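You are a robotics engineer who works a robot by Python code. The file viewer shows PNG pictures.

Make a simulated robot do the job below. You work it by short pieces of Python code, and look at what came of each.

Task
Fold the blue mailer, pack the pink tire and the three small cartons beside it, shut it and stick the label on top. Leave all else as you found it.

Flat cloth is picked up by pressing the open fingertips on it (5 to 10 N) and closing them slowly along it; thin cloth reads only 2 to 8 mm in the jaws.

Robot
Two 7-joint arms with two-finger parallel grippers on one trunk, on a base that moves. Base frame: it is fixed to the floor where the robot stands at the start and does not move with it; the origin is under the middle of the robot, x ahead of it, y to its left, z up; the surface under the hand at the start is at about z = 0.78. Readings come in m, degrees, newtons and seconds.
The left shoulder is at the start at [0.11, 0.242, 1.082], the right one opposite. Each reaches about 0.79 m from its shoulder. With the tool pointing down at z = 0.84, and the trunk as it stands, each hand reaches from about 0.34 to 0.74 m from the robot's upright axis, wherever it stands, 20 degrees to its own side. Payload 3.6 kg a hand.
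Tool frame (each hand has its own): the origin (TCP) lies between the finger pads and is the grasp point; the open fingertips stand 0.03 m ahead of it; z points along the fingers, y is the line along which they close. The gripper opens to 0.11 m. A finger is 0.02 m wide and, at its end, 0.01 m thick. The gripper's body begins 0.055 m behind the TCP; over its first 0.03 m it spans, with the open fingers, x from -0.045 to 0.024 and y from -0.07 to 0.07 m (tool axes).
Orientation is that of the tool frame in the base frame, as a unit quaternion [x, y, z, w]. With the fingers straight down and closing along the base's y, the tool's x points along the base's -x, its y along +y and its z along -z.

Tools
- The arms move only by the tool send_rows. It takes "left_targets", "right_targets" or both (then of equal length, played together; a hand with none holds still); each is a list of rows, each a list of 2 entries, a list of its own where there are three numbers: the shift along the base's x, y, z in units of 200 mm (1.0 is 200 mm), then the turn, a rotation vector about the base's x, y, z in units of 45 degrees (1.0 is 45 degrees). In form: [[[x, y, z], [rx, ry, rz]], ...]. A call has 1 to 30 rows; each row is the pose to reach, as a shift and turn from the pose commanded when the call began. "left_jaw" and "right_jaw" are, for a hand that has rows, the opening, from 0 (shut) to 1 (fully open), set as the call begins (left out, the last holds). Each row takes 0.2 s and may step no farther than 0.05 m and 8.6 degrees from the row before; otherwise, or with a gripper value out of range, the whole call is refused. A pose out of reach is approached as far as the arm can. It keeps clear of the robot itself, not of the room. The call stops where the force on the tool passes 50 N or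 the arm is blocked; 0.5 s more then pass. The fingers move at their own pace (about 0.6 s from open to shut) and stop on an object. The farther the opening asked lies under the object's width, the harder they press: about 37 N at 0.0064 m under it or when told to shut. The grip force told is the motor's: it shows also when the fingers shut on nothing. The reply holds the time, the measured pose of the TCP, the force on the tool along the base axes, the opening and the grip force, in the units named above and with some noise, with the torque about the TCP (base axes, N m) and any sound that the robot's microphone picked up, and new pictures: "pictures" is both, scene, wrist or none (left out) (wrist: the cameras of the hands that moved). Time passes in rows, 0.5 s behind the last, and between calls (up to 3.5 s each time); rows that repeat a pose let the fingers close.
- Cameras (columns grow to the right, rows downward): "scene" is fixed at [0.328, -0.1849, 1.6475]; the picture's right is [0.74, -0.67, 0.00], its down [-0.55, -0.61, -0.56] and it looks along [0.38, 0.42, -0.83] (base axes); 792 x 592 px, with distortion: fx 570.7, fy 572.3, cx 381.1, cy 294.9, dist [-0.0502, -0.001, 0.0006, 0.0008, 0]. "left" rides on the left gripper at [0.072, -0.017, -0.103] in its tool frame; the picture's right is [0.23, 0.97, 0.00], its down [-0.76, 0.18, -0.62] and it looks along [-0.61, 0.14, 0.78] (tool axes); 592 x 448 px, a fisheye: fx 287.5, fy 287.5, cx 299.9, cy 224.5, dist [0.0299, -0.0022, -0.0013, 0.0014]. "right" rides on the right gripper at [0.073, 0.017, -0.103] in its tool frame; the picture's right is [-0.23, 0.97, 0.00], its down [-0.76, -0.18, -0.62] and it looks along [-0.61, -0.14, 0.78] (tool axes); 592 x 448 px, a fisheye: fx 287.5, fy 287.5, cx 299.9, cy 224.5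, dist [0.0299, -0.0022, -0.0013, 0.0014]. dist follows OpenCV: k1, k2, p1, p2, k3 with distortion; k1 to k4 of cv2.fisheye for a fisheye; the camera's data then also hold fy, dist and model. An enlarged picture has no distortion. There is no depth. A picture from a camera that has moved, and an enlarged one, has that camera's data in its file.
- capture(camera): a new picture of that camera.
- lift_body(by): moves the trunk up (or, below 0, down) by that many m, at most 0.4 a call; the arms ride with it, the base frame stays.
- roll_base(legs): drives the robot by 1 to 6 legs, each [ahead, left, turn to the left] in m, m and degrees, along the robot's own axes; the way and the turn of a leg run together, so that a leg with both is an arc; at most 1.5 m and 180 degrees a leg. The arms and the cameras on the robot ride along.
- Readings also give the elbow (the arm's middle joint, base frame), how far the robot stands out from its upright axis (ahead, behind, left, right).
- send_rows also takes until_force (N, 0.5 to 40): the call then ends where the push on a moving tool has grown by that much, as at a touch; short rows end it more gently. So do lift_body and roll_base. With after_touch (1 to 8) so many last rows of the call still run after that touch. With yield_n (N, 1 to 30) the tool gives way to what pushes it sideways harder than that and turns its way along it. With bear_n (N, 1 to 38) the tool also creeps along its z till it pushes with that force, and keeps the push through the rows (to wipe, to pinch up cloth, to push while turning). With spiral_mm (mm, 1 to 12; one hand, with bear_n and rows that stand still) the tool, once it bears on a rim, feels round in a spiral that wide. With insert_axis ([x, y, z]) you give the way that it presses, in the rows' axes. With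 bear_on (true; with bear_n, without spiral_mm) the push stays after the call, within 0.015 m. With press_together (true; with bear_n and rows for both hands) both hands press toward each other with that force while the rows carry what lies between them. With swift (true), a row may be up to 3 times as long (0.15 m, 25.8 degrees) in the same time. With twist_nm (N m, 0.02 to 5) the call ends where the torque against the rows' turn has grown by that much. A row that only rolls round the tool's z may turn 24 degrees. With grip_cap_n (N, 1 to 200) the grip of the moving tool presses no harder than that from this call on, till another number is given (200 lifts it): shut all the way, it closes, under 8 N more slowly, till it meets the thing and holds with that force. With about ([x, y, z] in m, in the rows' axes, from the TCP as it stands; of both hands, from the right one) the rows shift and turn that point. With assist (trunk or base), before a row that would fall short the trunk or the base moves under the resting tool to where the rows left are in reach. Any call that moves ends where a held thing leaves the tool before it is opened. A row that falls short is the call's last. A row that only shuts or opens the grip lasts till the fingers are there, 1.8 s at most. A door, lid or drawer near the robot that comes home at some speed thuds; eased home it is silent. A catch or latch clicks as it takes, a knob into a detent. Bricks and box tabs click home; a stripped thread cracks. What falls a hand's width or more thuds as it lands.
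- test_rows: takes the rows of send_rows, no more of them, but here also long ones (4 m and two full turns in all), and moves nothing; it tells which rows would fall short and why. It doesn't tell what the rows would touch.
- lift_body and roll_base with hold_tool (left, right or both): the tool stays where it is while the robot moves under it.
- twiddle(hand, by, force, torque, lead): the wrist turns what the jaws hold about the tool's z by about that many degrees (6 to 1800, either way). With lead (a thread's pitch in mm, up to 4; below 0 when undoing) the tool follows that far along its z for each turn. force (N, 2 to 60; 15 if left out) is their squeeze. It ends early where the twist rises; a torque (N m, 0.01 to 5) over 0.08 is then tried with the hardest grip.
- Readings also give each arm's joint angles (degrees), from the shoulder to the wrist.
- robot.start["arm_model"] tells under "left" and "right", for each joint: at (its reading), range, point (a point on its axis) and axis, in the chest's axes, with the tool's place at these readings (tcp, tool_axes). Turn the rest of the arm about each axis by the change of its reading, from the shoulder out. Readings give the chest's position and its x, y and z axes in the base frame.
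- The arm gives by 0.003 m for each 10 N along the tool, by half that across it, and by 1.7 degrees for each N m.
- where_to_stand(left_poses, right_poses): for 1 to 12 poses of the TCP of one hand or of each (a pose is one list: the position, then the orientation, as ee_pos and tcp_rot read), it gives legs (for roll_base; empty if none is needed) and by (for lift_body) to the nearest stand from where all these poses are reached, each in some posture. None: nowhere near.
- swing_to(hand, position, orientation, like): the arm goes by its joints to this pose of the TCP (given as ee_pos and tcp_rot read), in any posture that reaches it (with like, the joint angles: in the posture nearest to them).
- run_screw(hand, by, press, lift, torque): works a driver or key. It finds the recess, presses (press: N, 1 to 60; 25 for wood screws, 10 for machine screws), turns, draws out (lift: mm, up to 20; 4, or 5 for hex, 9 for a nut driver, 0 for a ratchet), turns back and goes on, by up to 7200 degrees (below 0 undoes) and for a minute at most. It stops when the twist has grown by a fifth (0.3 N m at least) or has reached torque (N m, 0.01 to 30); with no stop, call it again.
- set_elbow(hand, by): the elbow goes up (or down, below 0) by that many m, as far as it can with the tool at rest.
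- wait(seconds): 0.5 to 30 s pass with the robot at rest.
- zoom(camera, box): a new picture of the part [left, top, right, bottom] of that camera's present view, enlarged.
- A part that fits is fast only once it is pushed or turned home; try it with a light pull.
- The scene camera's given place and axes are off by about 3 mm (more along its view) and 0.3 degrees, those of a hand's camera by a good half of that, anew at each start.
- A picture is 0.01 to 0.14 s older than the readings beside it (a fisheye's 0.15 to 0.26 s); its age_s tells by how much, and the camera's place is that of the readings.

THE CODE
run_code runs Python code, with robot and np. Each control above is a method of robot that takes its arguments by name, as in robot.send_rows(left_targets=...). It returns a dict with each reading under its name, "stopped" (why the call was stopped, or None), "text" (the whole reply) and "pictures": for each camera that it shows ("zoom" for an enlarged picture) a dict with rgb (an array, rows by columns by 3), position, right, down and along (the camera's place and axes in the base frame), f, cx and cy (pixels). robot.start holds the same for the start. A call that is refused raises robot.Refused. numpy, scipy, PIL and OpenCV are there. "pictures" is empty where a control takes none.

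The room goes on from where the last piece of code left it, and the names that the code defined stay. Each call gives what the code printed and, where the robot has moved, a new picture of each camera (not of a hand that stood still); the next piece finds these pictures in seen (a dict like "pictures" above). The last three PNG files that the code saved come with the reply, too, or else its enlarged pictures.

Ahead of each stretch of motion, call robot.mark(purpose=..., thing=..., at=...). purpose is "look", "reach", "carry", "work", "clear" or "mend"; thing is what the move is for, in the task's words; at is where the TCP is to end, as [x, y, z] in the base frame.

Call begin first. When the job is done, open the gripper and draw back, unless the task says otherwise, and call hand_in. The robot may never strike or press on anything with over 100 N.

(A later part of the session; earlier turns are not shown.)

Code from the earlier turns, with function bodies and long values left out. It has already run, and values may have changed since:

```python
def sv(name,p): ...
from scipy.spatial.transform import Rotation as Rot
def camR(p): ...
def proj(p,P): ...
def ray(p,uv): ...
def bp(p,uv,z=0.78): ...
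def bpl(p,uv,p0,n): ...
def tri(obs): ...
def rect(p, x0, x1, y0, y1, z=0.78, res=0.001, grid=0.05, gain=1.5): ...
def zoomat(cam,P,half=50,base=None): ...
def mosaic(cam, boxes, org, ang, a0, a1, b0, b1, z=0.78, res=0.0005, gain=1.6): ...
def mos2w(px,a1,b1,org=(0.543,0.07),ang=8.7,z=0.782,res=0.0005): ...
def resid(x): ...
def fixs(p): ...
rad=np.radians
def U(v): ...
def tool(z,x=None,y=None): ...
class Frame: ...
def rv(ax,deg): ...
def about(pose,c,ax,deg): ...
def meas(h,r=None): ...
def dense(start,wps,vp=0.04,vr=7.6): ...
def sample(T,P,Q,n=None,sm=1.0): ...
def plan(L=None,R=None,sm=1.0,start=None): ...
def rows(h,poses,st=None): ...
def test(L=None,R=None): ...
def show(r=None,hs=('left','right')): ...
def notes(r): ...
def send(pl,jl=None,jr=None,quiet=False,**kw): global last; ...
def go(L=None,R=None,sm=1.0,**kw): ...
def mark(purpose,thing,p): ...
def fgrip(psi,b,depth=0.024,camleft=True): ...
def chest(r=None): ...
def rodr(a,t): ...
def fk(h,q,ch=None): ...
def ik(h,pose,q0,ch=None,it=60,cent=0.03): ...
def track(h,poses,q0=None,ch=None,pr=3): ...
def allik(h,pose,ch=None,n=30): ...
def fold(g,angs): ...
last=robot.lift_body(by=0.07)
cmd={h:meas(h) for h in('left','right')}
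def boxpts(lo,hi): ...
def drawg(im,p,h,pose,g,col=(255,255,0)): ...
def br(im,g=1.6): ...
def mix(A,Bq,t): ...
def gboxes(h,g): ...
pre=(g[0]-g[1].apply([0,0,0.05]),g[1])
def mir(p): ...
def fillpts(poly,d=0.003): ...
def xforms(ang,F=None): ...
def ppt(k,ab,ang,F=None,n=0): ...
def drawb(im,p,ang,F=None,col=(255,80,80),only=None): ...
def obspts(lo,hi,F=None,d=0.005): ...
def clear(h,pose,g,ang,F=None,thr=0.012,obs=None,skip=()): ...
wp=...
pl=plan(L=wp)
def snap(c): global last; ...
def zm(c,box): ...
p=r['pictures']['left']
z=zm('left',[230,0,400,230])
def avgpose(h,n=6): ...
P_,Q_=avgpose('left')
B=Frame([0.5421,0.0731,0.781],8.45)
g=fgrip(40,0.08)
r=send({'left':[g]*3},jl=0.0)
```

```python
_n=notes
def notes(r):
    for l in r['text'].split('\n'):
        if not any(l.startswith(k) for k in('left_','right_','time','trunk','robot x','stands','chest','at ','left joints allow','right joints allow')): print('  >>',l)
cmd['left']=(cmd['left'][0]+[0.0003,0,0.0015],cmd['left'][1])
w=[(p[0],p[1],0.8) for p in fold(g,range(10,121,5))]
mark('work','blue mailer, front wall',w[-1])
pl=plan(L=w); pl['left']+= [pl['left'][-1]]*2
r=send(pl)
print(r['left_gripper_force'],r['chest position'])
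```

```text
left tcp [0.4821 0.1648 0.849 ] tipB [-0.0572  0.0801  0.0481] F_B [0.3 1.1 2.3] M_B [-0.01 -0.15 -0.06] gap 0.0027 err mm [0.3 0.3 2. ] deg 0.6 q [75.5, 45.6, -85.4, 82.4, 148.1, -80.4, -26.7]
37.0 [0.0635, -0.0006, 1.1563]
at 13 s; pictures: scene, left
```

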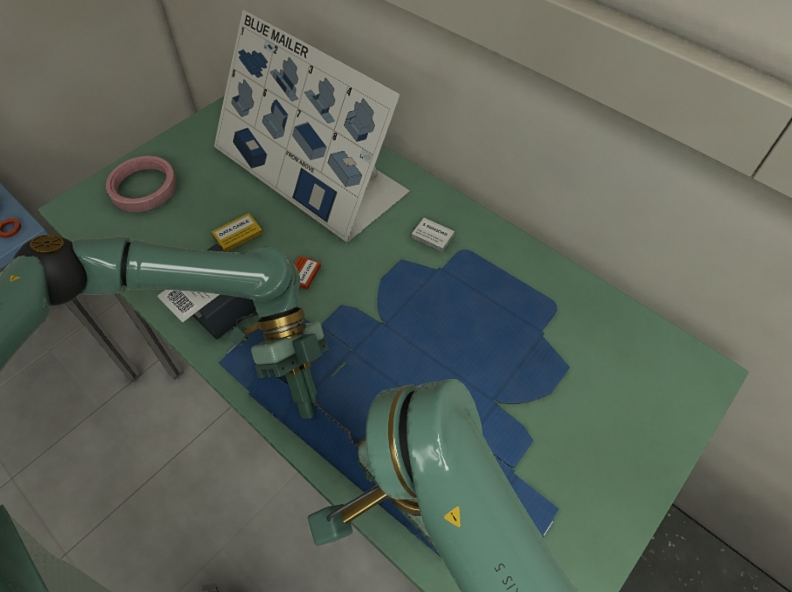

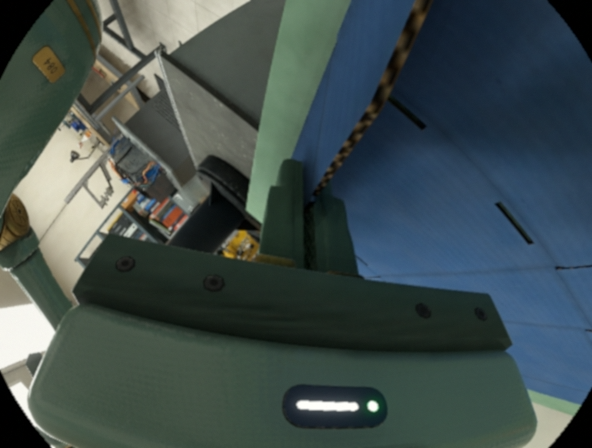

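```python
def cmom(h,c,ax,r=None):
    r=r or last; p=np.array(r[h+'_ee_pos']); return (np.array(r[h+'_moment'])+np.cross(p-c,r[h+'_ft_force']))@U(ax)
cF=B.p([-0.0843,0,0.0008]); axb=B.R.apply([0,1,0])
print(cmom('left',cF,axb))
w=[(p[0],p[1],0.8) for p in fold(g,range(115,89,-5))]
pl=plan(L=w); pl['left']+= [pl['left'][-1]]*3
r=send(pl); print(cmom('left',cF,axb))
p=snap('scene'); q=snap('right'); l=snap('left')
sv('a',np.hstack([drawb(br(p['rgb']),p,{'F':90})[:448,100:692],drawb(br(q['rgb'],1),q,{'F':90}),drawb(br(l['rgb'],1.3),l,{'F':90})]))
```

```text
-0.22071231590664306
left tcp [0.445  0.159  0.8581] tipB [-0.0832  0.0799  0.0541] F_B [ 1.4 -1.3  3.4] M_B [ 0.16 -0.25  0.03] gap 0.0027 err mm [0.9 0.1 0.9] deg 0.4 q [73.8, 59.9, -86.6, 114.5, 106.1, -50.1, -24.1]
-0.14009099270125255
at 15 s; pictures: scene, left, a.png
```

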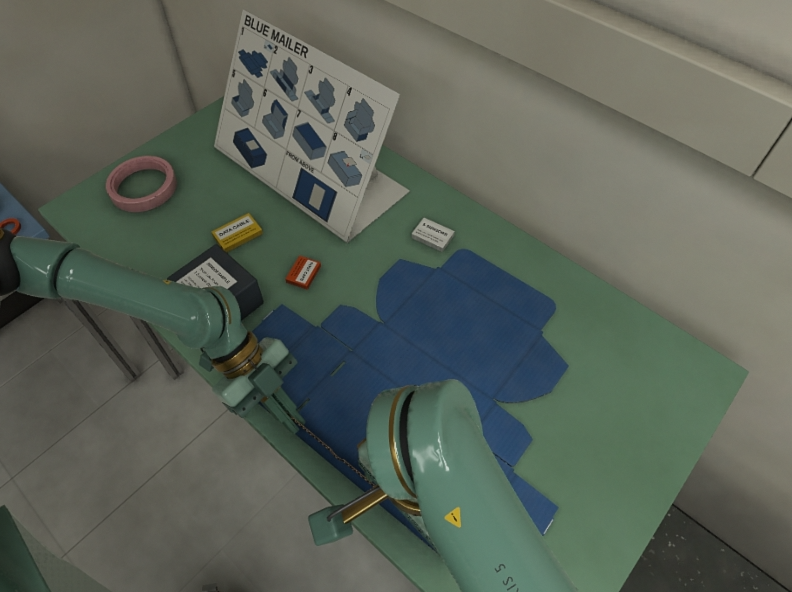

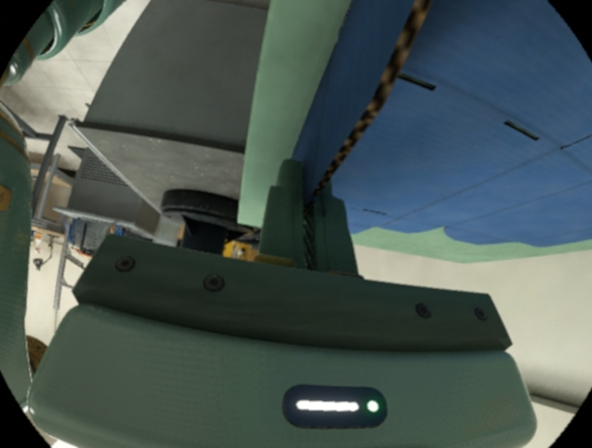

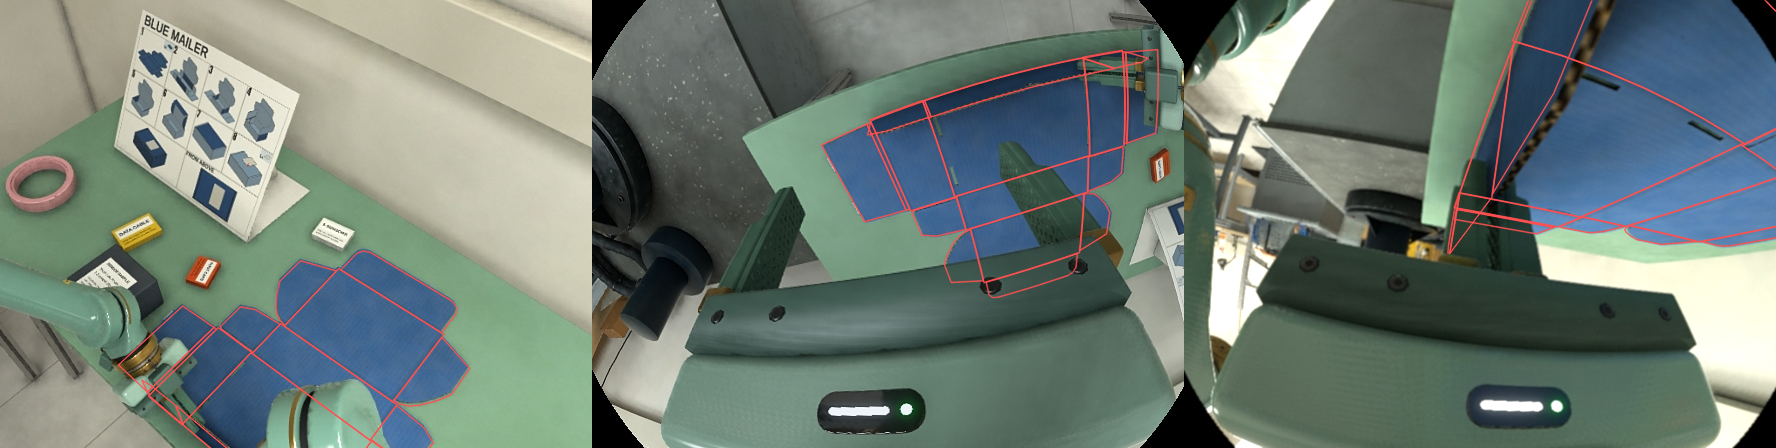

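```python
for i in range(3):
    last=robot.wait(seconds=1.0); print(last['time'],B.R.inv().apply(last['left_ft_force']).round(2),B.R.inv().apply(last['left_moment']).round(3),round(cmom('left',cF,axb),3),'| R',last['right_ft_force'],last['right_moment'],last['left_ee_pos'])
print(last['text'])
z=zm('left',[240,0,480,240]); sv('a',np.hstack([br(z['rgb']),drawb(br(z['rgb']),z,{'F':90})]))
```

```text
16.3 [ 1.66 -1.06  4.  ] [ 0.033 -0.187 -0.02 ] -0.063 | R [0.0, 1.2, -0.3] [-0.03, 0.01, 0.01] [0.445, 0.1589, 0.8581]
17.3 [1.69 0.46 4.1 ] [ 0.054 -0.18  -0.03 ] -0.055 | R [-0.9, -0.4, 0.1] [-0.01, 0.0, -0.03] [0.445, 0.1589, 0.8581]
18.3 [0.66 1.01 3.2 ] [ 0.008 -0.153 -0.01 ] -0.105 | R [-0.6, 0.4, 0.3] [-0.01, 0.02, 0.04] [0.445, 0.1589, 0.8581]
time: 18.3
left_ee_pos: [0.445, 0.1589, 0.8581]
left_tcp_rot: [0.613, 0.712, -0.222, 0.261]
left_ft_force: [0.5, 1.1, 3.2]
left_mean force: [1.07, -0.06, 3.38]
left_moment: [0.03, -0.15, -0.01]
left_finger_gap: 0.0027
left_gripper_force: 36.6
left_joint angles: [73.8, 59.9, -86.6, 114.5, 106.1, -50.1, -24.1]
left_elbow: [0.2466, 0.498, 1.0728]
right_ee_pos: [0.4462, -0.0993, 1.0731]
right_tcp_rot: [0.0, 1.0, 0.0, 0.0]
right_ft_force: [-0.6, 0.4, 0.3]
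right_mean force: [-0.02, 0.09, -0.3]
right_moment: [-0.01, 0.02, 0.04]
right_finger_gap: 0.11
right_gripper_force: 0.0
right_joint angles: [126.1, 29.4, -100.8, 107.0, -100.4, 104.0, -138.0]
right_elbow: [0.3429, -0.3714, 1.2714]
trunk travel left (down, up): [-0.27, 0.493]
robot x, y, heading: [-0.0024, -0.0024, -0.2]
stands out: [0.504, 0.27, 0.563, 0.433]
chest position: [0.0643, 0.0007, 1.1556]
chest axes: [[0.9842, 0.0, -0.1769], [0.0, 1.0, 0.0], [0.1769, 0.0, 0.9842]]
at 18 s; pictures: scene, a.png
```

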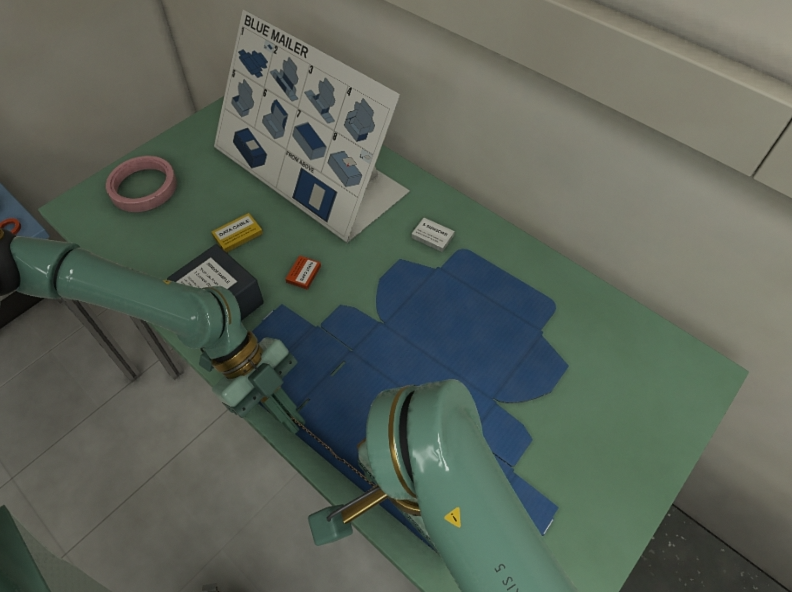

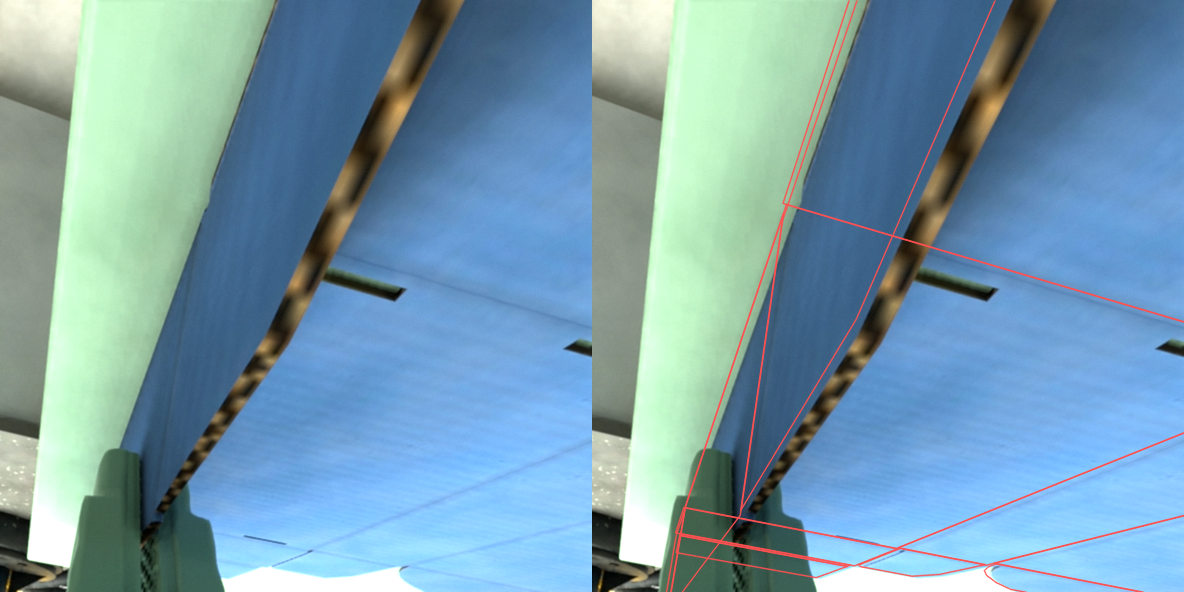

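```python
for t in (130,140,145,150):
    print(t,clear('left',fold(g,[t])[0],0.003,{'F':t},skip=('F',),thr=0.02))
r=test(L=fold(g,[100,110,120,130,135,140,145,150]))
```

```text
130 {'eFL': 'fin- 7'}
140 {'eFL': 'fin+ 7'}
145 {'base': 'tip+ 17', 'eFL': 'fin+ 7', 'oL': 'rail 14', 'table': 'rail 15'}
150 {'base': 'tip+ 13', 'eFL': 'fin+ 7', 'oL': 'rail 4', 'table': 'rail 5'}
every row is in reach
at 18 s; pictures: scene
```

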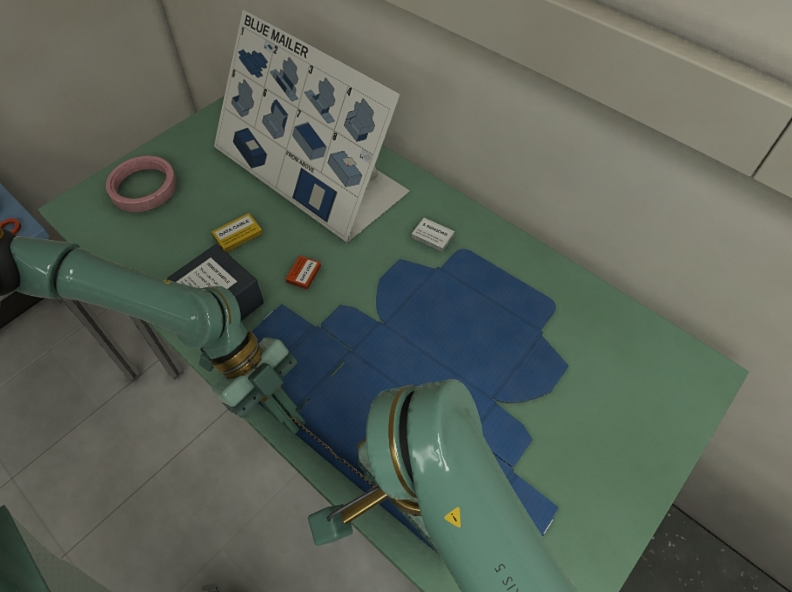

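```python
def rd(h,c,ax,sec=1.0,n=2):
    global last
    M=[];F=[]
    for i in range(n):
        last=robot.wait(seconds=sec); M.append(last[h+'_moment']); F.append(last[h+'_mean force'])
    M=np.mean(M,0);F=np.mean(F,0); p=np.array(last[h+'_ee_pos'])
    print('F',B.R.inv().apply(F).round(2),'M',B.R.inv().apply(M).round(3),'crease M %.3f'%((M+np.cross(p-c,F))@U(ax)))
w=[(p[0],p[1],0.8) for p in fold(g,list(range(95,141,5))+[143])]
mark('work','blue mailer, front wall',w[-1])
r=go(L=w,until_force=None) if False else go(L=w)
rd('left',cF,axb,0.5,2)
w=[(p[0],p[1],0.8) for p in fold(g,range(140,89,-5))]
r=go(L=w); rd('left',cF,axb,0.5,3)
```

```text
left tcp [0.5057 0.1685 0.8315] tipB [-0.0401  0.0804  0.0364] F_B [ 0.5  0.9 11.6] M_B [ 0.03 -0.48 -0.06] gap 0.0028 err mm [1.4 0.6 4.7] deg 1.0 q [66.7, 27.6, -65.9, 47.7, 163.3, -121.4, -6.1]
F [2.34 0.95 8.32] M [ 0.052 -0.362 -0.09 ] crease M -0.773
left tcp [0.4452 0.1582 0.8593] tipB [-0.0832  0.0791  0.0553] F_B [ 1.1 -2.   8.8] M_B [ 0.14 -0.16  0.08] gap 0.0027 err mm [ 1.1 -0.7  2.1] deg 0.3 q [41.1, 50.9, -44.4, 113.9, 103.0, -76.6, -17.2]
F [ 1.02 -1.4   7.97] M [ 0.219 -0.134 -0.04 ] crease M -0.061
at 26 s; pictures: scene
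```

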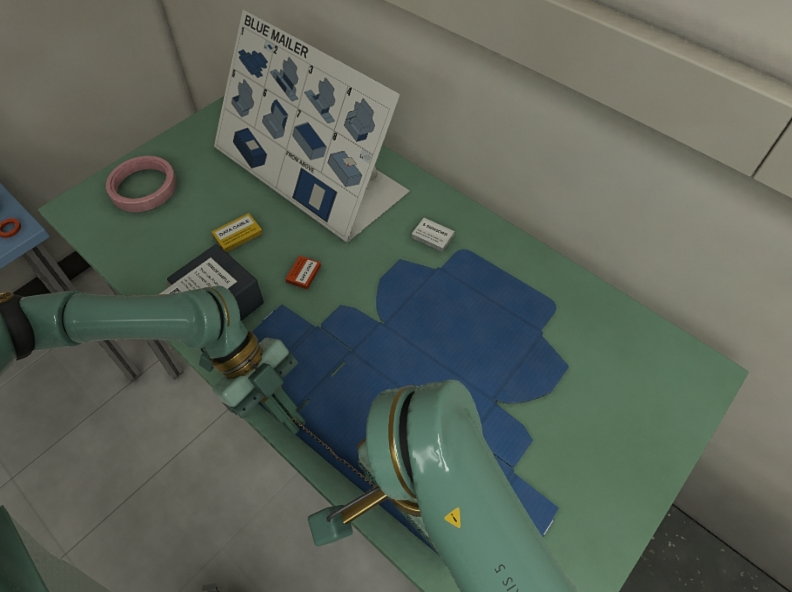

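```python
mark('work','blue mailer, front wall',cmd['left'])
r=send({'left':[cmd['left']]*3},jl=0.05)
rd('left',cF,axb,0.5,2)
q=zm('right',[260,10,580,150]); l=snap('left')
im=br(q['rgb'],1.2)
for a_,c in((90,(255,80,80)),(80,(255,255,0)),(70,(0,255,0))): drawb(im,q,{'F':a_},col=c,only=['F','eFR','eFL'])
sv('a',np.hstack([br(q['rgb'],1.2),im]))
```

```text
left tcp [0.4456 0.1568 0.8578] tipB [-0.083   0.0777  0.0538] F_B [ 0.5 -0.3 -0.5] M_B [ 0.02 -0.02 -0.01] gap 0.0499 err mm [ 1.5 -2.1  0.6] deg 0.3 q [41.2, 50.9, -44.6, 114.1, 102.8, -76.6, -16.9]
F [0.05 0.21 0.  ] M [-0.025  0.004  0.005] crease M 0.008
at 29 s; pictures: scene, left, a.png
```

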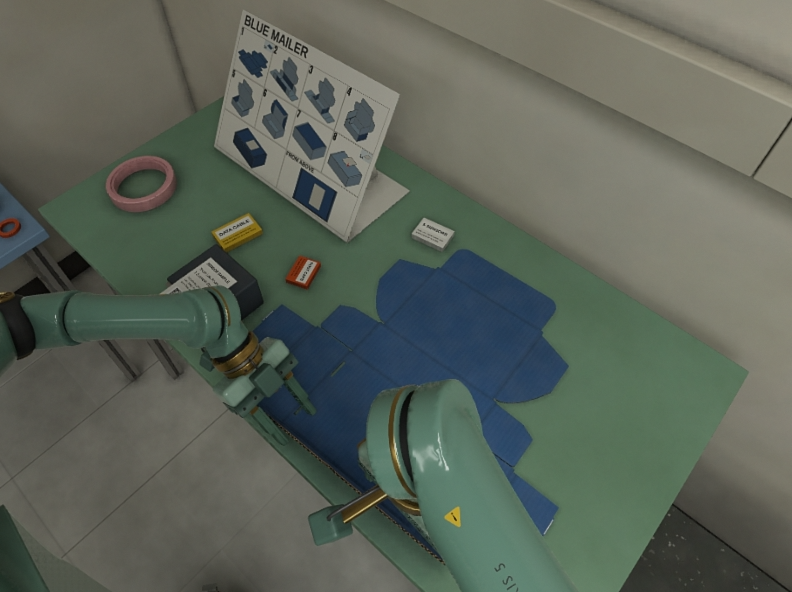

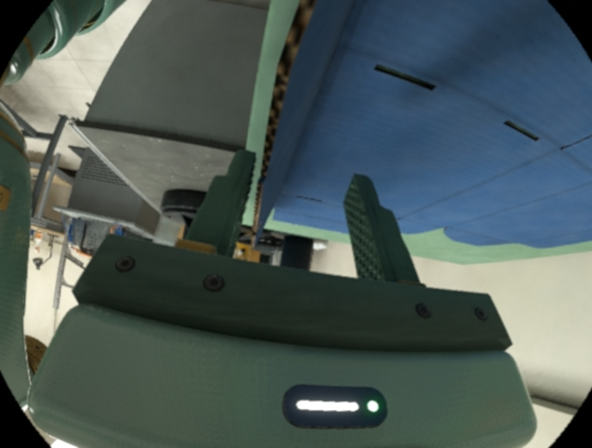

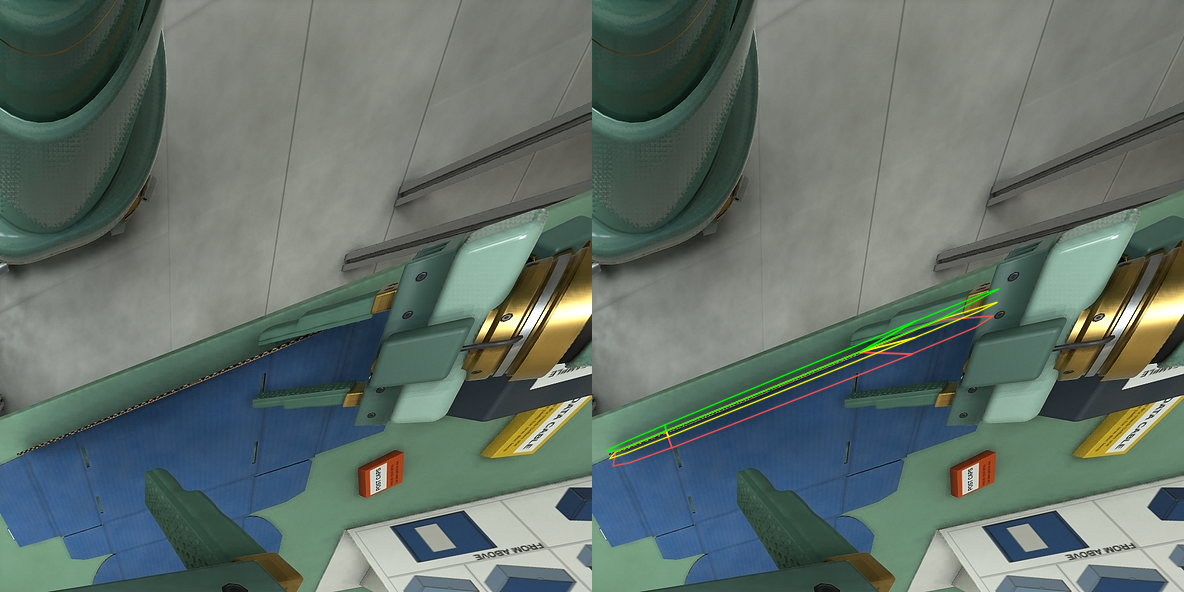

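```python
class Fr3(Frame):
    def __init__(s,o,R): s.o=np.array(o,float); s.R=R; s.yaw=np.degrees(np.arctan2(*R.apply([1,0,0])[1::-1]))
def onpanel(k,ab,Rloc,ang,F,n=0):
    # tool pose whose fingertip middle is at flat coords ab of panel k, Rloc given in flat coords
    R,t=xforms(ang,F)[k]; Rw=Rot.from_matrix(R)*Rloc
    return (R@np.array([ab[0],ab[1],n])+t-Rw.apply([0,0,.03]),Rw)
def anchored(P,loc,yaw,roll=0,pitch=0):
    R=Rot.from_euler('ZXY',[yaw,roll,pitch],degrees=True); return Fr3(np.array(P)-R.apply(loc),R)
# fit present blank pose & wall angle overlay
l=zm('left',[200,0,560,270]); 
B=Frame([0.5421+0.0015,0.0731,0.7815],8.45)
sv('a',np.hstack([drawb(br(l['rgb'],1.3),l,{'F':74})]))
print('tip in B',B.inv(meas('left')[0]+meas('left')[1].apply([0,0,.03])))
RL=fgrip(40,0.08)[1]; RL=B.R.inv()*RL
def Lg(ang,F): return onpanel('F',(-0.1372,0.078),RL,ang,F)
gam=35
RR=tool([-np.sin(rad(gam)),np.cos(rad(gam)),0],x=[np.cos(rad(gam)),np.sin(rad(gam)),0])
def Rg(ang,F): return onpanel('eKR',(0.123,-0.160),RR,ang,F)
cp,cR=chest()
for yaw,P0,dx in((-25,(0.50,0.14),0.10),(-20,(0.48,0.14),0.14)):
    print('=====',yaw,dx); ch=(cp+[dx,0,0],cR)
    F0=anchored((*P0,0.7815),(-.0843,.08,0),yaw)
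    Fl=anchored(F0.p((-.0843,.204,0)),(-.0843,.204,0),yaw,roll=-15,pitch=4)
    seq=[({'F':70},Fl),({'F':75,'K':30},F0),({'F':75,'K':60},F0),({'F':70,'K':90},F0),({'F':60,'K':115},F0),({'F':55,'K':135},F0),({'F':75,'K':84},F0),({'F':75,'K':84,'eKR':45},F0),({'F':75,'K':84,'eKR':90},F0),({'F':75,'K':84,'eKR':132},F0)]
    sols=allik('right',Rg(*seq[0]),ch,n=12)
    for an,F in seq: print(an,clear('left',Lg(an,F),.003,an,F,skip=('F','eFL')),clear('right',Rg(an,F),.003,an,F,skip=('eKR',)))
    track('left',[Lg(*s) for s in seq[:7]],ch=ch,pr=1)
    W=[Rg(*s) for s in seq]; D=sample(*dense(W[0],W[1:])); print(len(D))
    for q in sols[:3]: print('-'); track('right',D,q,ch,pr=7)
```

```text
tip in B [-0.0845  0.078   0.0533]
===== -25 0.1
    [ 60.  45. -71.  68. -55.  91. -33.] elb [ 0.37 -0.44  1.01]
    [  98.   -4.  146.   68.   30.  152. -123.] elb [ 0.49 -0.24  1.12]
    [  37.   17.   -1.   68.  148. -136. -114.] elb [ 0.34 -0.33  0.9 ]
    [ 46.  39. -42.  68. -80. 102. -27.] elb [ 0.35 -0.42  0.96]
    [  95.   39. -138.   68. -132.  -89.  171.] elb [ 0.43 -0.42  1.11]
{'F': 70} {} {}
{'F': 75, 'K': 30} {} {'table': 'rail -12'}
{'F': 75, 'K': 60} {} {}
{'F': 70, 'K': 90} {} {}
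{'F': 60, 'K': 115} {} {}
{'F': 55, 'K': 135} {} {'iR': 'rail 9', 'table': 'rail 11'}
{'F': 75, 'K': 84} {} {}
{'F': 75, 'K': 84, 'eKR': 45} {} {}
{'F': 75, 'K': 84, 'eKR': 90} {} {}
{'F': 75, 'K': 84, 'eKR': 132} {} {}
0 [ 32.  55. -35. 109. 135. -84. -68.] err 0.000 elb [0.28 0.49 0.98] wr [0.53 0.34 0.98]
1 [ 36.  53. -42. 117. 114. -83. -55.] err 0.000 elb [0.29 0.48 0.98] wr [0.51 0.29 1.  ]
2 [ 36.  54. -42. 117. 114. -83. -55.] err 0.000 elb [0.29 0.48 0.98] wr [0.51 0.29 1.  ]
3 [ 31.  55. -39. 119. 111. -77. -61.] err 0.000 elb [0.27 0.49 0.98] wr [0.49 0.3  0.99]
4 [ 20.  58. -32. 123. 106. -66. -74.] err 0.000 elb [0.24 0.5  0.98] wr [0.46 0.31 0.97]
5 [ 14.  59. -29. 124. 104. -60. -82.] err 0.000 elb [0.22 0.5  0.98] wr [0.44 0.32 0.96]
6 [ 36.  54. -43. 117. 115. -83. -55.] err 0.000 elb [0.29 0.48 0.98] wr [0.51 0.29 1.  ]
44
-
0 [ 59.  45. -70.  68. -55.  90. -37.] err 0.000 elb [ 0.37 -0.44  1.01] wr [ 0.63 -0.37  0.9 ]
7 [ 50.  53. -64.  87. -65.  64. -64.] err 0.000 elb [ 0.33 -0.48  1.  ] wr [ 0.57 -0.36  0.91]
14 [  41.   66.  -67.  122. -133.   23.  -20.] err 0.000 elb [ 0.27 -0.51  1.03] wr [ 0.44 -0.3   0.94]
21 [   3.   46.  -23.  125. -141.   43.  -55.] err 0.000 elb [ 0.18 -0.46  0.93] wr [ 0.41 -0.28  0.93]
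28 [   9.   44.  -25.  128. -152.   56.  -13.] err 0.000 elb [ 0.2  -0.45  0.92] wr [ 0.43 -0.27  0.95]
35 [ 119.   -9. -146.  128. -163.   93.  137.] err 0.022 elb [ 0.48 -0.18  1.23] wr [ 0.38 -0.06  0.98]
42 [ 105.  -14. -133.   87. -134.  117.  123.] err 0.000 elb [ 0.48 -0.14  1.16] wr [0.49 0.07 0.96]
43 [ 104.  -15. -133.   83. -132.  119.  122.] err 0.000 elb [ 0.48 -0.14  1.15] wr [0.5  0.08 0.96]
-
0 [  97.   -4.  146.   68.   32.  149. -126.] err 0.000 elb [ 0.49 -0.24  1.12] wr [ 0.63 -0.37  0.9 ]
7 [ 102.  -10.  146.   87.   58.  121. -165.] err 0.000 elb [ 0.49 -0.2   1.14] wr [ 0.57 -0.36  0.91]
14 [ 117.  -22.  146.  113.   97.   88. -171.] err 0.156 elb [ 0.47 -0.14  1.22] wr [ 0.52 -0.31  0.99]
21 [  12.  -22.   27.  125.  163.  135. -148.] err 0.037 elb [ 0.22 -0.14  0.86] wr [ 0.44 -0.3   0.96]
28 [   9.  -22.   20.  128.  163.  126. -100.] err 0.017 elb [ 0.2  -0.13  0.86] wr [ 0.44 -0.27  0.97]
35 [-10. -18. -25. 129. 117.  80.  -4.] err 0.000 elb [ 0.11 -0.13  0.87] wr [ 0.37 -0.08  0.97]
42 [ 24. -22. -37.  87.  52. 153.  13.] err 0.000 elb [ 0.27 -0.11  0.89] wr [0.49 0.07 0.96]
43 [ 27. -22. -38.  83.  45. 163.   8.] err 0.007 elb [ 0.29 -0.11  0.89] wr [0.5  0.08 0.96]
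-
0 [  36.   17.   -1.   68.  147. -136. -119.] err 0.000 elb [ 0.34 -0.33  0.9 ] wr [ 0.63 -0.37  0.9 ]
7 [  26.    8.   13.   87.  122. -137. -165.] err 0.000 elb [ 0.29 -0.29  0.87] wr [ 0.57 -0.36  0.91]
14 [  16.  -22.   22.  131.  106. -163. -171.] err 0.089 elb [ 0.24 -0.13  0.87] wr [ 0.45 -0.28  1.01]
21 [  14.  -22.   17.  137.  103. -163. -171.] err 0.128 elb [ 0.23 -0.13  0.86] wr [ 0.43 -0.26  1.03]
28 [  15.  -22.   23.  130.   88. -147. -171.] err 0.048 elb [ 0.23 -0.13  0.86] wr [ 0.44 -0.28  0.99]
35 [  -3.   -4.  -33.  129.  -10.  -93. -120.] err 0.000 elb [ 0.14 -0.2   0.85] wr [ 0.37 -0.08  0.97]
42 [  24.  -22.  -37.   87.    0. -153.  -39.] err 0.000 elb [ 0.27 -0.11  0.89] wr [0.49 0.07 0.96]
43 [  27.  -22.  -38.   83.   12. -163.  -26.] err 0.001 elb [ 0.29 -0.11  0.89] wr [0.5  0.08 0.96]
===== -20 0.14
    [ 46.  42. -47.  74. -76. 101. -28.] elb [ 0.38 -0.43  0.97]
    [  34.   24.  -11.   74. -119.  128.  -31.] elb [ 0.36 -0.36  0.9 ]
    [  86.   46. -119.   74.  -22.   85.  -51.] elb [ 0.45 -0.45  1.08]
    [  34.   24.  -11.   74.  153. -129. -119.] elb [ 0.36 -0.36  0.9 ]
{'F': 70} {} {}
{'F': 75, 'K': 30} {} {'table': 'rail -12'}
{'F': 75, 'K': 60} {} {}
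{'F': 70, 'K': 90} {} {}
{'F': 60, 'K': 115} {} {}
{'F': 55, 'K': 135} {} {'iR': 'rail 9', 'table': 'rail 11'}
{'F': 75, 'K': 84} {} {}
{'F': 75, 'K': 84, 'eKR': 45} {} {}
{'F': 75, 'K': 84, 'eKR': 90} {} {}
{'F': 75, 'K': 84, 'eKR': 132} {} {}
0 [ 16.  66. -30. 124. 128. -67. -71.] err 0.000 elb [0.26 0.52 1.02] wr [0.49 0.34 0.98]
1 [ 25.  62. -40. 131. 104. -71. -50.] err 0.000 elb [0.28 0.51 1.  ] wr [0.47 0.29 1.  ]
2 [ 25.  62. -40. 131. 104. -71. -50.] err 0.000 elb [0.28 0.51 1.  ] wr [0.47 0.29 1.  ]
3 [ 19.  64. -37. 133.  99. -64. -55.] err 0.000 elb [0.27 0.52 1.01] wr [0.46 0.3  0.99]
4 [  7.  68. -32. 136.  90. -49. -68.] err 0.000 elb [0.24 0.53 1.02] wr [0.42 0.31 0.97]
5 [  1.  70. -30. 137.  87. -40. -75.] err 0.000 elb [0.23 0.53 1.03] wr [0.41 0.31 0.96]
6 [ 24.  62. -39. 131. 104. -71. -49.] err 0.000 elb [0.28 0.51 1.  ] wr [0.47 0.29 1.  ]
44
-
0 [ 45.  42. -47.  74. -77. 100. -32.] err 0.000 elb [ 0.38 -0.43  0.96] wr [ 0.65 -0.36  0.9 ]
7 [ 36.  49. -44.  92. -83.  76. -62.] err 0.000 elb [ 0.34 -0.46  0.97] wr [ 0.59 -0.35  0.91]
14 [  18.   62.  -42.  126. -122.   33.  -45.] err 0.000 elb [ 0.27 -0.51  1.  ] wr [ 0.46 -0.3   0.94]
21 [   2.   54.  -28.  129. -137.   35.  -53.] err 0.000 elb [ 0.22 -0.48  0.96] wr [ 0.43 -0.29  0.93]
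28 [   7.   51.  -29.  132. -148.   50.  -11.] err 0.000 elb [ 0.24 -0.48  0.95] wr [ 0.44 -0.27  0.95]
35 [ 121.  -17. -146.  134. -163.   95.  144.] err 0.031 elb [ 0.51 -0.13  1.24] wr [ 0.38 -0.06  0.99]
42 [ 106.  -16. -132.   97. -136.  118.  129.] err 0.000 elb [ 0.52 -0.13  1.16] wr [0.47 0.07 0.96]
43 [ 105.  -16. -132.   93. -134.  120.  128.] err 0.000 elb [ 0.52 -0.13  1.16] wr [0.48 0.08 0.96]
-
0 [  34.   26.  -14.   74. -116.  125.  -34.] err 0.000 elb [ 0.36 -0.37  0.91] wr [ 0.65 -0.36  0.9 ]
7 [  24.   36.  -19.   92. -109.   97.  -64.] err 0.000 elb [ 0.31 -0.41  0.91] wr [ 0.59 -0.35  0.91]
14 [   1.   43.  -16.  126. -128.   58.  -66.] err 0.000 elb [ 0.21 -0.45  0.92] wr [ 0.46 -0.3   0.94]
21 [  -6.   41.  -15.  129. -135.   50.  -72.] err 0.000 elb [ 0.18 -0.44  0.91] wr [ 0.43 -0.29  0.93]
28 [   0.   40.  -17.  132. -148.   61.  -27.] err 0.000 elb [ 0.21 -0.43  0.91] wr [ 0.44 -0.27  0.95]
35 [ 121.  -17. -146.  134. -163.   95.  144.] err 0.031 elb [ 0.51 -0.13  1.24] wr [ 0.38 -0.06  0.99]
42 [ 106.  -16. -132.   97. -136.  118.  129.] err 0.000 elb [ 0.52 -0.13  1.16] wr [0.47 0.07 0.96]
43 [ 105.  -16. -132.   93. -134.  120.  128.] err 0.000 elb [ 0.52 -0.13  1.16] wr [0.48 0.08 0.96]
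-
0 [  84.   46. -116.   74.  -25.   84.  -54.] err 0.000 elb [ 0.44 -0.45  1.08] wr [ 0.65 -0.36  0.9 ]
7 [ 73.  57. -99.  92. -40.  55. -77.] err 0.000 elb [ 0.39 -0.49  1.06] wr [ 0.59 -0.35  0.91]
14 [  58.   70.  -90.  126. -138.   14.  -10.] err 0.000 elb [ 0.32 -0.52  1.06] wr [ 0.46 -0.3   0.94]
21 [   2.   54.  -29.  129. -137.   35.  -53.] err 0.000 elb [ 0.22 -0.48  0.96] wr [ 0.43 -0.29  0.93]
28 [   7.   52.  -29.  132. -148.   50.  -10.] err 0.000 elb [ 0.24 -0.48  0.95] wr [ 0.44 -0.27  0.95]
35 [ 121.  -17. -146.  134. -163.   95.  144.] err 0.031 elb [ 0.51 -0.13  1.24] wr [ 0.38 -0.06  0.99]
42 [ 106.  -16. -132.   97. -136.  118.  129.] err 0.000 elb [ 0.52 -0.13  1.16] wr [0.47 0.07 0.96]
43 [ 105.  -16. -132.   93. -134.  120.  128.] err 0.000 elb [ 0.52 -0.13  1.16] wr [0.48 0.08 0.96]
at 29 s; pictures: a.png
```

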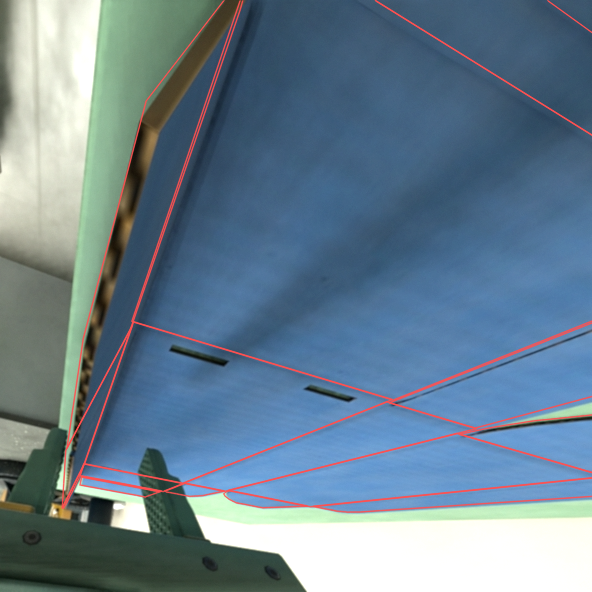

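```python
Lkeep=meas('left')
mark('reach','blue mailer, back wall',[0.55,-0.1,1.07])
last=robot.roll_base(legs=[[0.10,0,0]],hold_tool='left'); notes(last)
last=robot.wait(seconds=0.5)
print(last['robot x, y, heading'],last['chest position']); show()
cmd={h:meas(h) for h in('left','right')}
l=zm('left',[200,0,560,270]); sv('a',drawb(br(l['rgb'],1.3),l,{'F':74}))
```

```text
[0.0999, 0.0043, 0.1] [0.1593, -0.0003, 1.1565]
left tcp [0.4412 0.1578 0.8586] tipB [-0.0888  0.0796  0.0541] F_B [ 0.5 -0.4  0.4] M_B [-0.01 -0.01  0.05] gap 0.0499 err mm [-2.9 -1.1  1.4] deg 0.2 q [27.6, 62.9, -43.2, 134.4, 91.5, -66.1, -10.5]
right tcp [ 0.5407 -0.0999  1.0725] tipB [-0.0283 -0.1707  0.261 ] F_B [ 0.1 -0.  -0.2] M_B [ 0.01 -0.01 -0.02] gap 0.11 err mm [94.7 -0.4  0.6] deg 0.2 q [125.9, 29.4, -100.8, 107.0, -100.5, 103.8, -137.9]
at 32 s; pictures: scene, right, left, a.png
```

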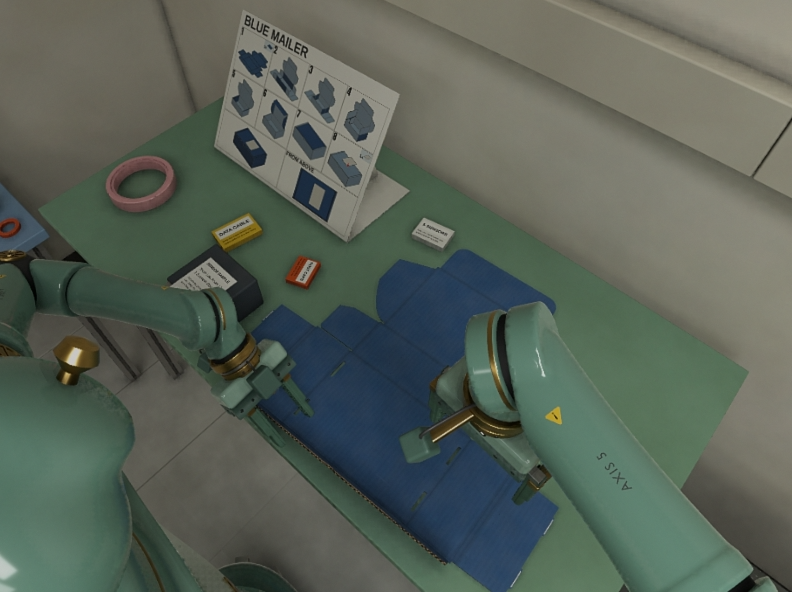

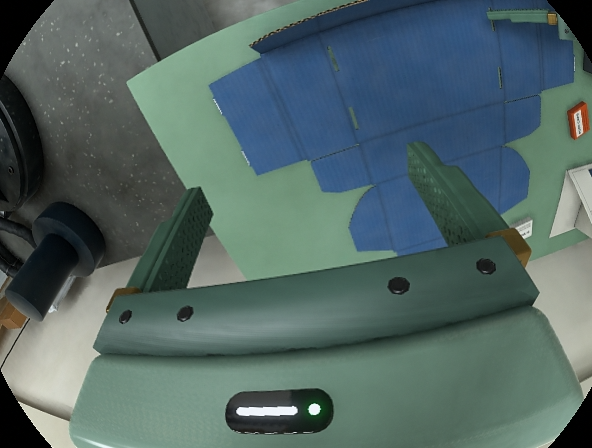

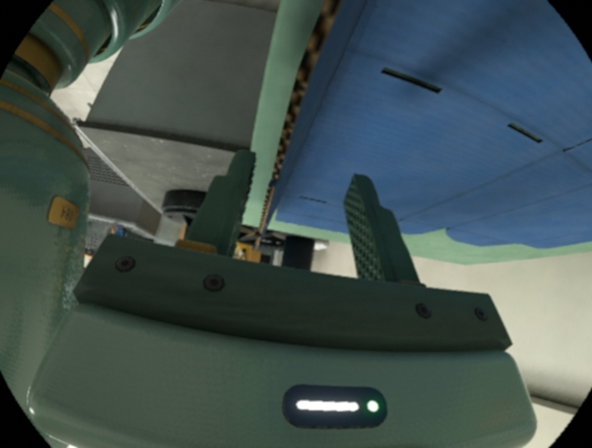

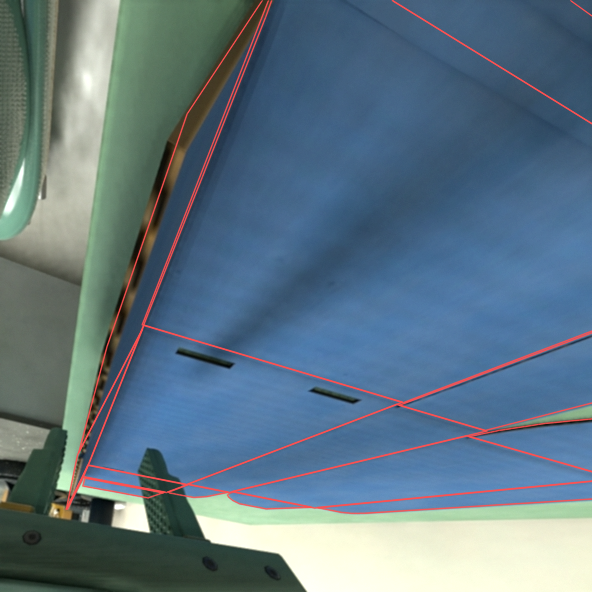

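```python
B=Frame([0.5436,0.0733,0.7822],8.45); ZT=0.7808
def Lg(ang,F): return onpanel('F',(-0.1303,0.072),RL,ang,F)
g1=Lg({'F':90},B)
print(clear('left',g1,0.003,{'F':90},B,skip=('F',),thr=0.02))
LOC=(-.0843,.08,0); P0=B.p(LOC); print(P0)
def Fturn(t,yaw1=-25,P1=(0.50,0.11),roll=15,pitch=4):
    P=[P0[0]+(P1[0]-P0[0])*t**1.5,P0[1]+(P1[1]-P0[1])*min(1,t*2.5),0.7822]; yaw=8.45+(yaw1-8.45)*t
    F=anchored(P,LOC,yaw); k=min(1,t*1.2)
    return anchored(F.p((-.0843,.204,0.001*min(1,t*5))),(-.0843,.204,0),yaw,roll=-roll*k,pitch=pitch*k)
red=np.array([[0.625,0.357],[0.612,0.395],[0.68,0.385]])
ts=np.linspace(0,1,11)[1:]
for t in ts:
    F=Fturn(t); c=F.p((.078,.286,0)); d=F.p((.296,.1835,0)); print(round(t,1),c,d,'red %.3f'%np.linalg.norm(red-c[:2],axis=1).min())
wl=[Lg({'F':90-18*t},Fturn(t)) for t in ts]
Fl=Fturn(1); gR=Rg({'F':72},Fl); print(gR[0],gR[1].as_matrix())
preR=(gR[0]-gR[1].apply([0,0,0.075]),gR[1])
wr=[(np.array([0.60,-0.27,0.97]),mix(cmd['right'][1],gR[1],0.6)),preR]
pl=plan(L=[g1]+wl,R=wr); print(len(pl['left']))
track('right',pl['right'],pr=3); track('left',pl['left'],pr=4)
r=test(L=pl['left'],R=pl['right'])
```

```text
{'eFL': 'fin+ 9'}
[0.4485 0.14   0.7822]
0.1 [0.5934 0.3521 0.7788] [0.8197 0.2694 0.7802] red 0.032
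0.2 [0.609  0.3356 0.7753] [0.83   0.2398 0.7781] red 0.027
0.3 [0.6248 0.3182 0.7714] [0.8398 0.2096 0.7756] red 0.039
0.4 [0.6407 0.3    0.7675] [0.8489 0.179  0.7731] red 0.059
0.5 [0.6565 0.2885 0.7637] [0.8573 0.1555 0.7707] red 0.075
0.6 [0.6721 0.2762 0.7598] [0.8646 0.1317 0.7683] red 0.094
0.7 [0.6873 0.2633 0.756 ] [0.871  0.1077 0.7659] red 0.113
0.8 [0.7021 0.2497 0.7523] [0.8763 0.0837 0.7636] red 0.132
0.9 [0.7168 0.2364 0.751 ] [0.881  0.0605 0.7629] red 0.152
1.0 [0.7314 0.2231 0.751 ] [0.885  0.0379 0.7629] red 0.170
[ 0.595  -0.2161  0.8686] [[ 0.9685 -0.1723 -0.1798]
 [ 0.1434 -0.2045  0.9683]
 [-0.2036 -0.9636 -0.1734]]
25
0 [ 126.   31. -101.  109. -102.  102. -139.] err 0.000 elb [ 0.43 -0.38  1.27] wr [ 0.54 -0.11  1.26]
3 [ 125.   43. -104.  121. -113.   89. -148.] err 0.000 elb [ 0.41 -0.43  1.25] wr [ 0.5  -0.16  1.23]
6 [ 122.   56. -107.  130. -122.   72. -160.] err 0.000 elb [ 0.36 -0.49  1.22] wr [ 0.48 -0.23  1.19]
9 [ 139.   64. -137.  130. -120.   36. -171.] err 0.000 elb [ 0.31 -0.51  1.23] wr [ 0.48 -0.3   1.14]
12 [ 134.   69. -146.  125. -135.    9. -171.] err 0.028 elb [ 0.29 -0.53  1.2 ] wr [ 0.48 -0.35  1.07]
15 [ 127.   70. -146.  107. -163.  -32. -144.] err 0.001 elb [ 0.3  -0.53  1.19] wr [ 0.52 -0.43  1.04]
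18 [ 104.   67. -127.   91. -156.  -58. -157.] err 0.000 elb [ 0.32 -0.52  1.14] wr [ 0.56 -0.45  0.99]
21 [  89.   57. -115.   70. -150.  -86. -164.] err 0.000 elb [ 0.36 -0.49  1.1 ] wr [ 0.6  -0.47  0.94]
24 [  80.   46. -107.   48. -145. -113. -165.] err 0.000 elb [ 0.4  -0.45  1.07] wr [ 0.64 -0.47  0.91]
0 [ 28.  62. -43. 134.  92. -66. -11.] err 0.000 elb [0.25 0.51 1.01] wr [0.42 0.28 1.  ]
4 [ 29.  60. -44. 132.  93. -67. -15.] err 0.000 elb [0.26 0.5  1.  ] wr [0.43 0.27 1.  ]
8 [ 31.  58. -44. 129.  99. -66. -26.] err 0.000 elb [0.26 0.5  0.99] wr [0.45 0.27 1.  ]
12 [ 32.  57. -44. 125. 108. -68. -37.] err 0.000 elb [0.27 0.49 0.99] wr [0.46 0.28 0.99]
16 [ 33.  55. -42. 119. 119. -72. -49.] err 0.000 elb [0.28 0.49 0.98] wr [0.49 0.29 0.99]
20 [ 36.  52. -41. 112. 128. -79. -58.] err 0.000 elb [0.29 0.48 0.98] wr [0.52 0.3  0.98]
24 [ 37.  50. -40. 109. 130. -83. -61.] err 0.000 elb [0.3  0.47 0.97] wr [0.53 0.3  0.98]
right hand would fall short: row 11, 12, 13, 14, 15, 16, 17, 18, 19, 20, 21, 22, 23, 24, 25 (row 11: joint 3, 7 at its end (1 is at the shoulder); short by 0.004 m and 2.0 degrees; another posture of the arm reaches the last pose; with assist the robot looks for a place from which the rows are in reach)
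at 32 s; pictures: scene
```

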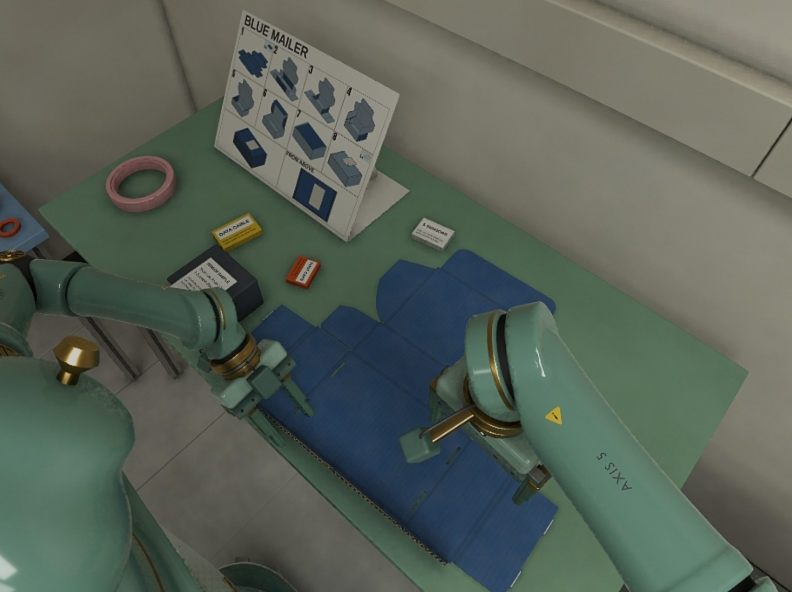

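```python
def fkp(h,q,ch=None):
    p,R,_,_=fk(h,q,ch); return (p,Rot.from_matrix(R))
def jpath(h,goal,like,q0=None,p0=None,n=10,lift=(0,0,0),pr=True):
    q0=np.array(q0 if q0 is not None else last[h+'_joint angles']); p0=p0 or cmd[h]
    q1,e=ik(h,goal,like)
    if pr: print('goal q',q1.round(0),'err %.4f'%e)
    a=fkp(h,q0); b=fkp(h,q1); out=[]
    for t in np.linspace(0,1,n+1)[1:]:
        p=fkp(h,q0+(q1-q0)*t); dR=mix(p0[1]*a[1].inv(),goal[1]*b[1].inv(),t)
        out.append((p[0]+(1-t)*(p0[0]-a[0])+t*(goal[0]-b[0])+np.array(lift)*np.sin(np.pi*t),dR*p[1]))
    out[-1]=goal; return out,q1
wr,qR=jpath('right',preR,[65,45,-80,60,-50,91,-35])
for p in wr: print(p[0],p[1].apply([0,0,1]))
pl=plan(L=[g1]+wl,R=wr); n=len(pl['left']); print(n)
for i,p in enumerate(pl['right']):
    t=(i+1)/n; c=clear('right',p,0.07,{'F':90-18*t},Fturn(t),thr=0.03)
    if c: print(i,c)
seq=[({'F':72},Fl)]
F0=anchored((0.50,0.11,0.7822),LOC,-25)
def Froll(k): return anchored(F0.p((-.0843,.204,0.001*k)),(-.0843,.204,0),-25,roll=-15*k,pitch=4*k*k)
seq+=[({'F':74,'K':30},Froll(.7)),({'F':75,'K':60},Froll(.15)),({'F':70,'K':90},F0),({'F':60,'K':115},F0),({'F':55,'K':133},F0)]
for an,F in seq: print(an,clear('left',Lg(an,F),.003,an,F,skip=('F','eFL'),thr=.025),clear('right',Rg(an,F),.003,an,F,skip=('eKR',),thr=.025))
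r=test(L=pl['left'][1::2]+[wl[-1]]+[Lg(*s) for s in seq],R=pl['right'][1::2]+[preR]+[Rg(*s) for s in seq])
```

```text
goal q [ 70.  47. -82.  49. -57. 115. -52.] err 0.0000
[ 0.5489 -0.1043  1.0592] [-0.1462  0.0902 -0.9851]
[ 0.5576 -0.1108  1.0453] [-0.2765  0.1941 -0.9412]
[ 0.5668 -0.1199  1.0304] [-0.3833  0.3076 -0.8709]
[ 0.5764 -0.132   1.0143] [-0.4599  0.4262 -0.779 ]
[ 0.586  -0.1476  0.9965] [-0.5016  0.545  -0.6718]
[ 0.595  -0.1671  0.977 ] [-0.5058  0.6588 -0.557 ]
[ 0.6027 -0.1908  0.9554] [-0.4723  0.7624 -0.4424]
[ 0.6082 -0.219   0.9321] [-0.4034  0.8511 -0.336 ]
[ 0.6105 -0.2517  0.9072] [-0.3038  0.9208 -0.2445]
[ 0.6085 -0.2887  0.8816] [-0.1798  0.9683 -0.1734]
26
19 {'eKR': 'tip+ 21'}
20 {'eKR': 'tip+ 6'}
21 {'eKR': 'tip+ -5'}
22 {'eKR': 'tip+ 7'}
23 {'eKR': 'tip+ 23'}
{'F': 72} {} {'dR': 'cam 24'}
{'F': 74, 'K': 30} {} {'dR': 'cam 24'}
{'F': 75, 'K': 60} {} {'dR': 'cam 24'}
{'F': 70, 'K': 90} {} {'dR': 'cam 24'}
{'F': 60, 'K': 115} {} {'dR': 'cam 24', 'oR': 'tip- 23', 'table': 'tip- 24'}
{'F': 55, 'K': 133} {} {'dR': 'cam 24', 'oR': 'tip- 15', 'iR': 'rail 12', 'table': 'rail 13'}
right hand would fall short: row 13 (row 13: joint 3, 7 at its end (1 is at the shoulder); short by 0.009 m and 105.0 degrees; another posture of the arm reaches the last pose; with assist the robot looks for a place from which the rows are in reach)
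at 32 s; pictures: scene
```

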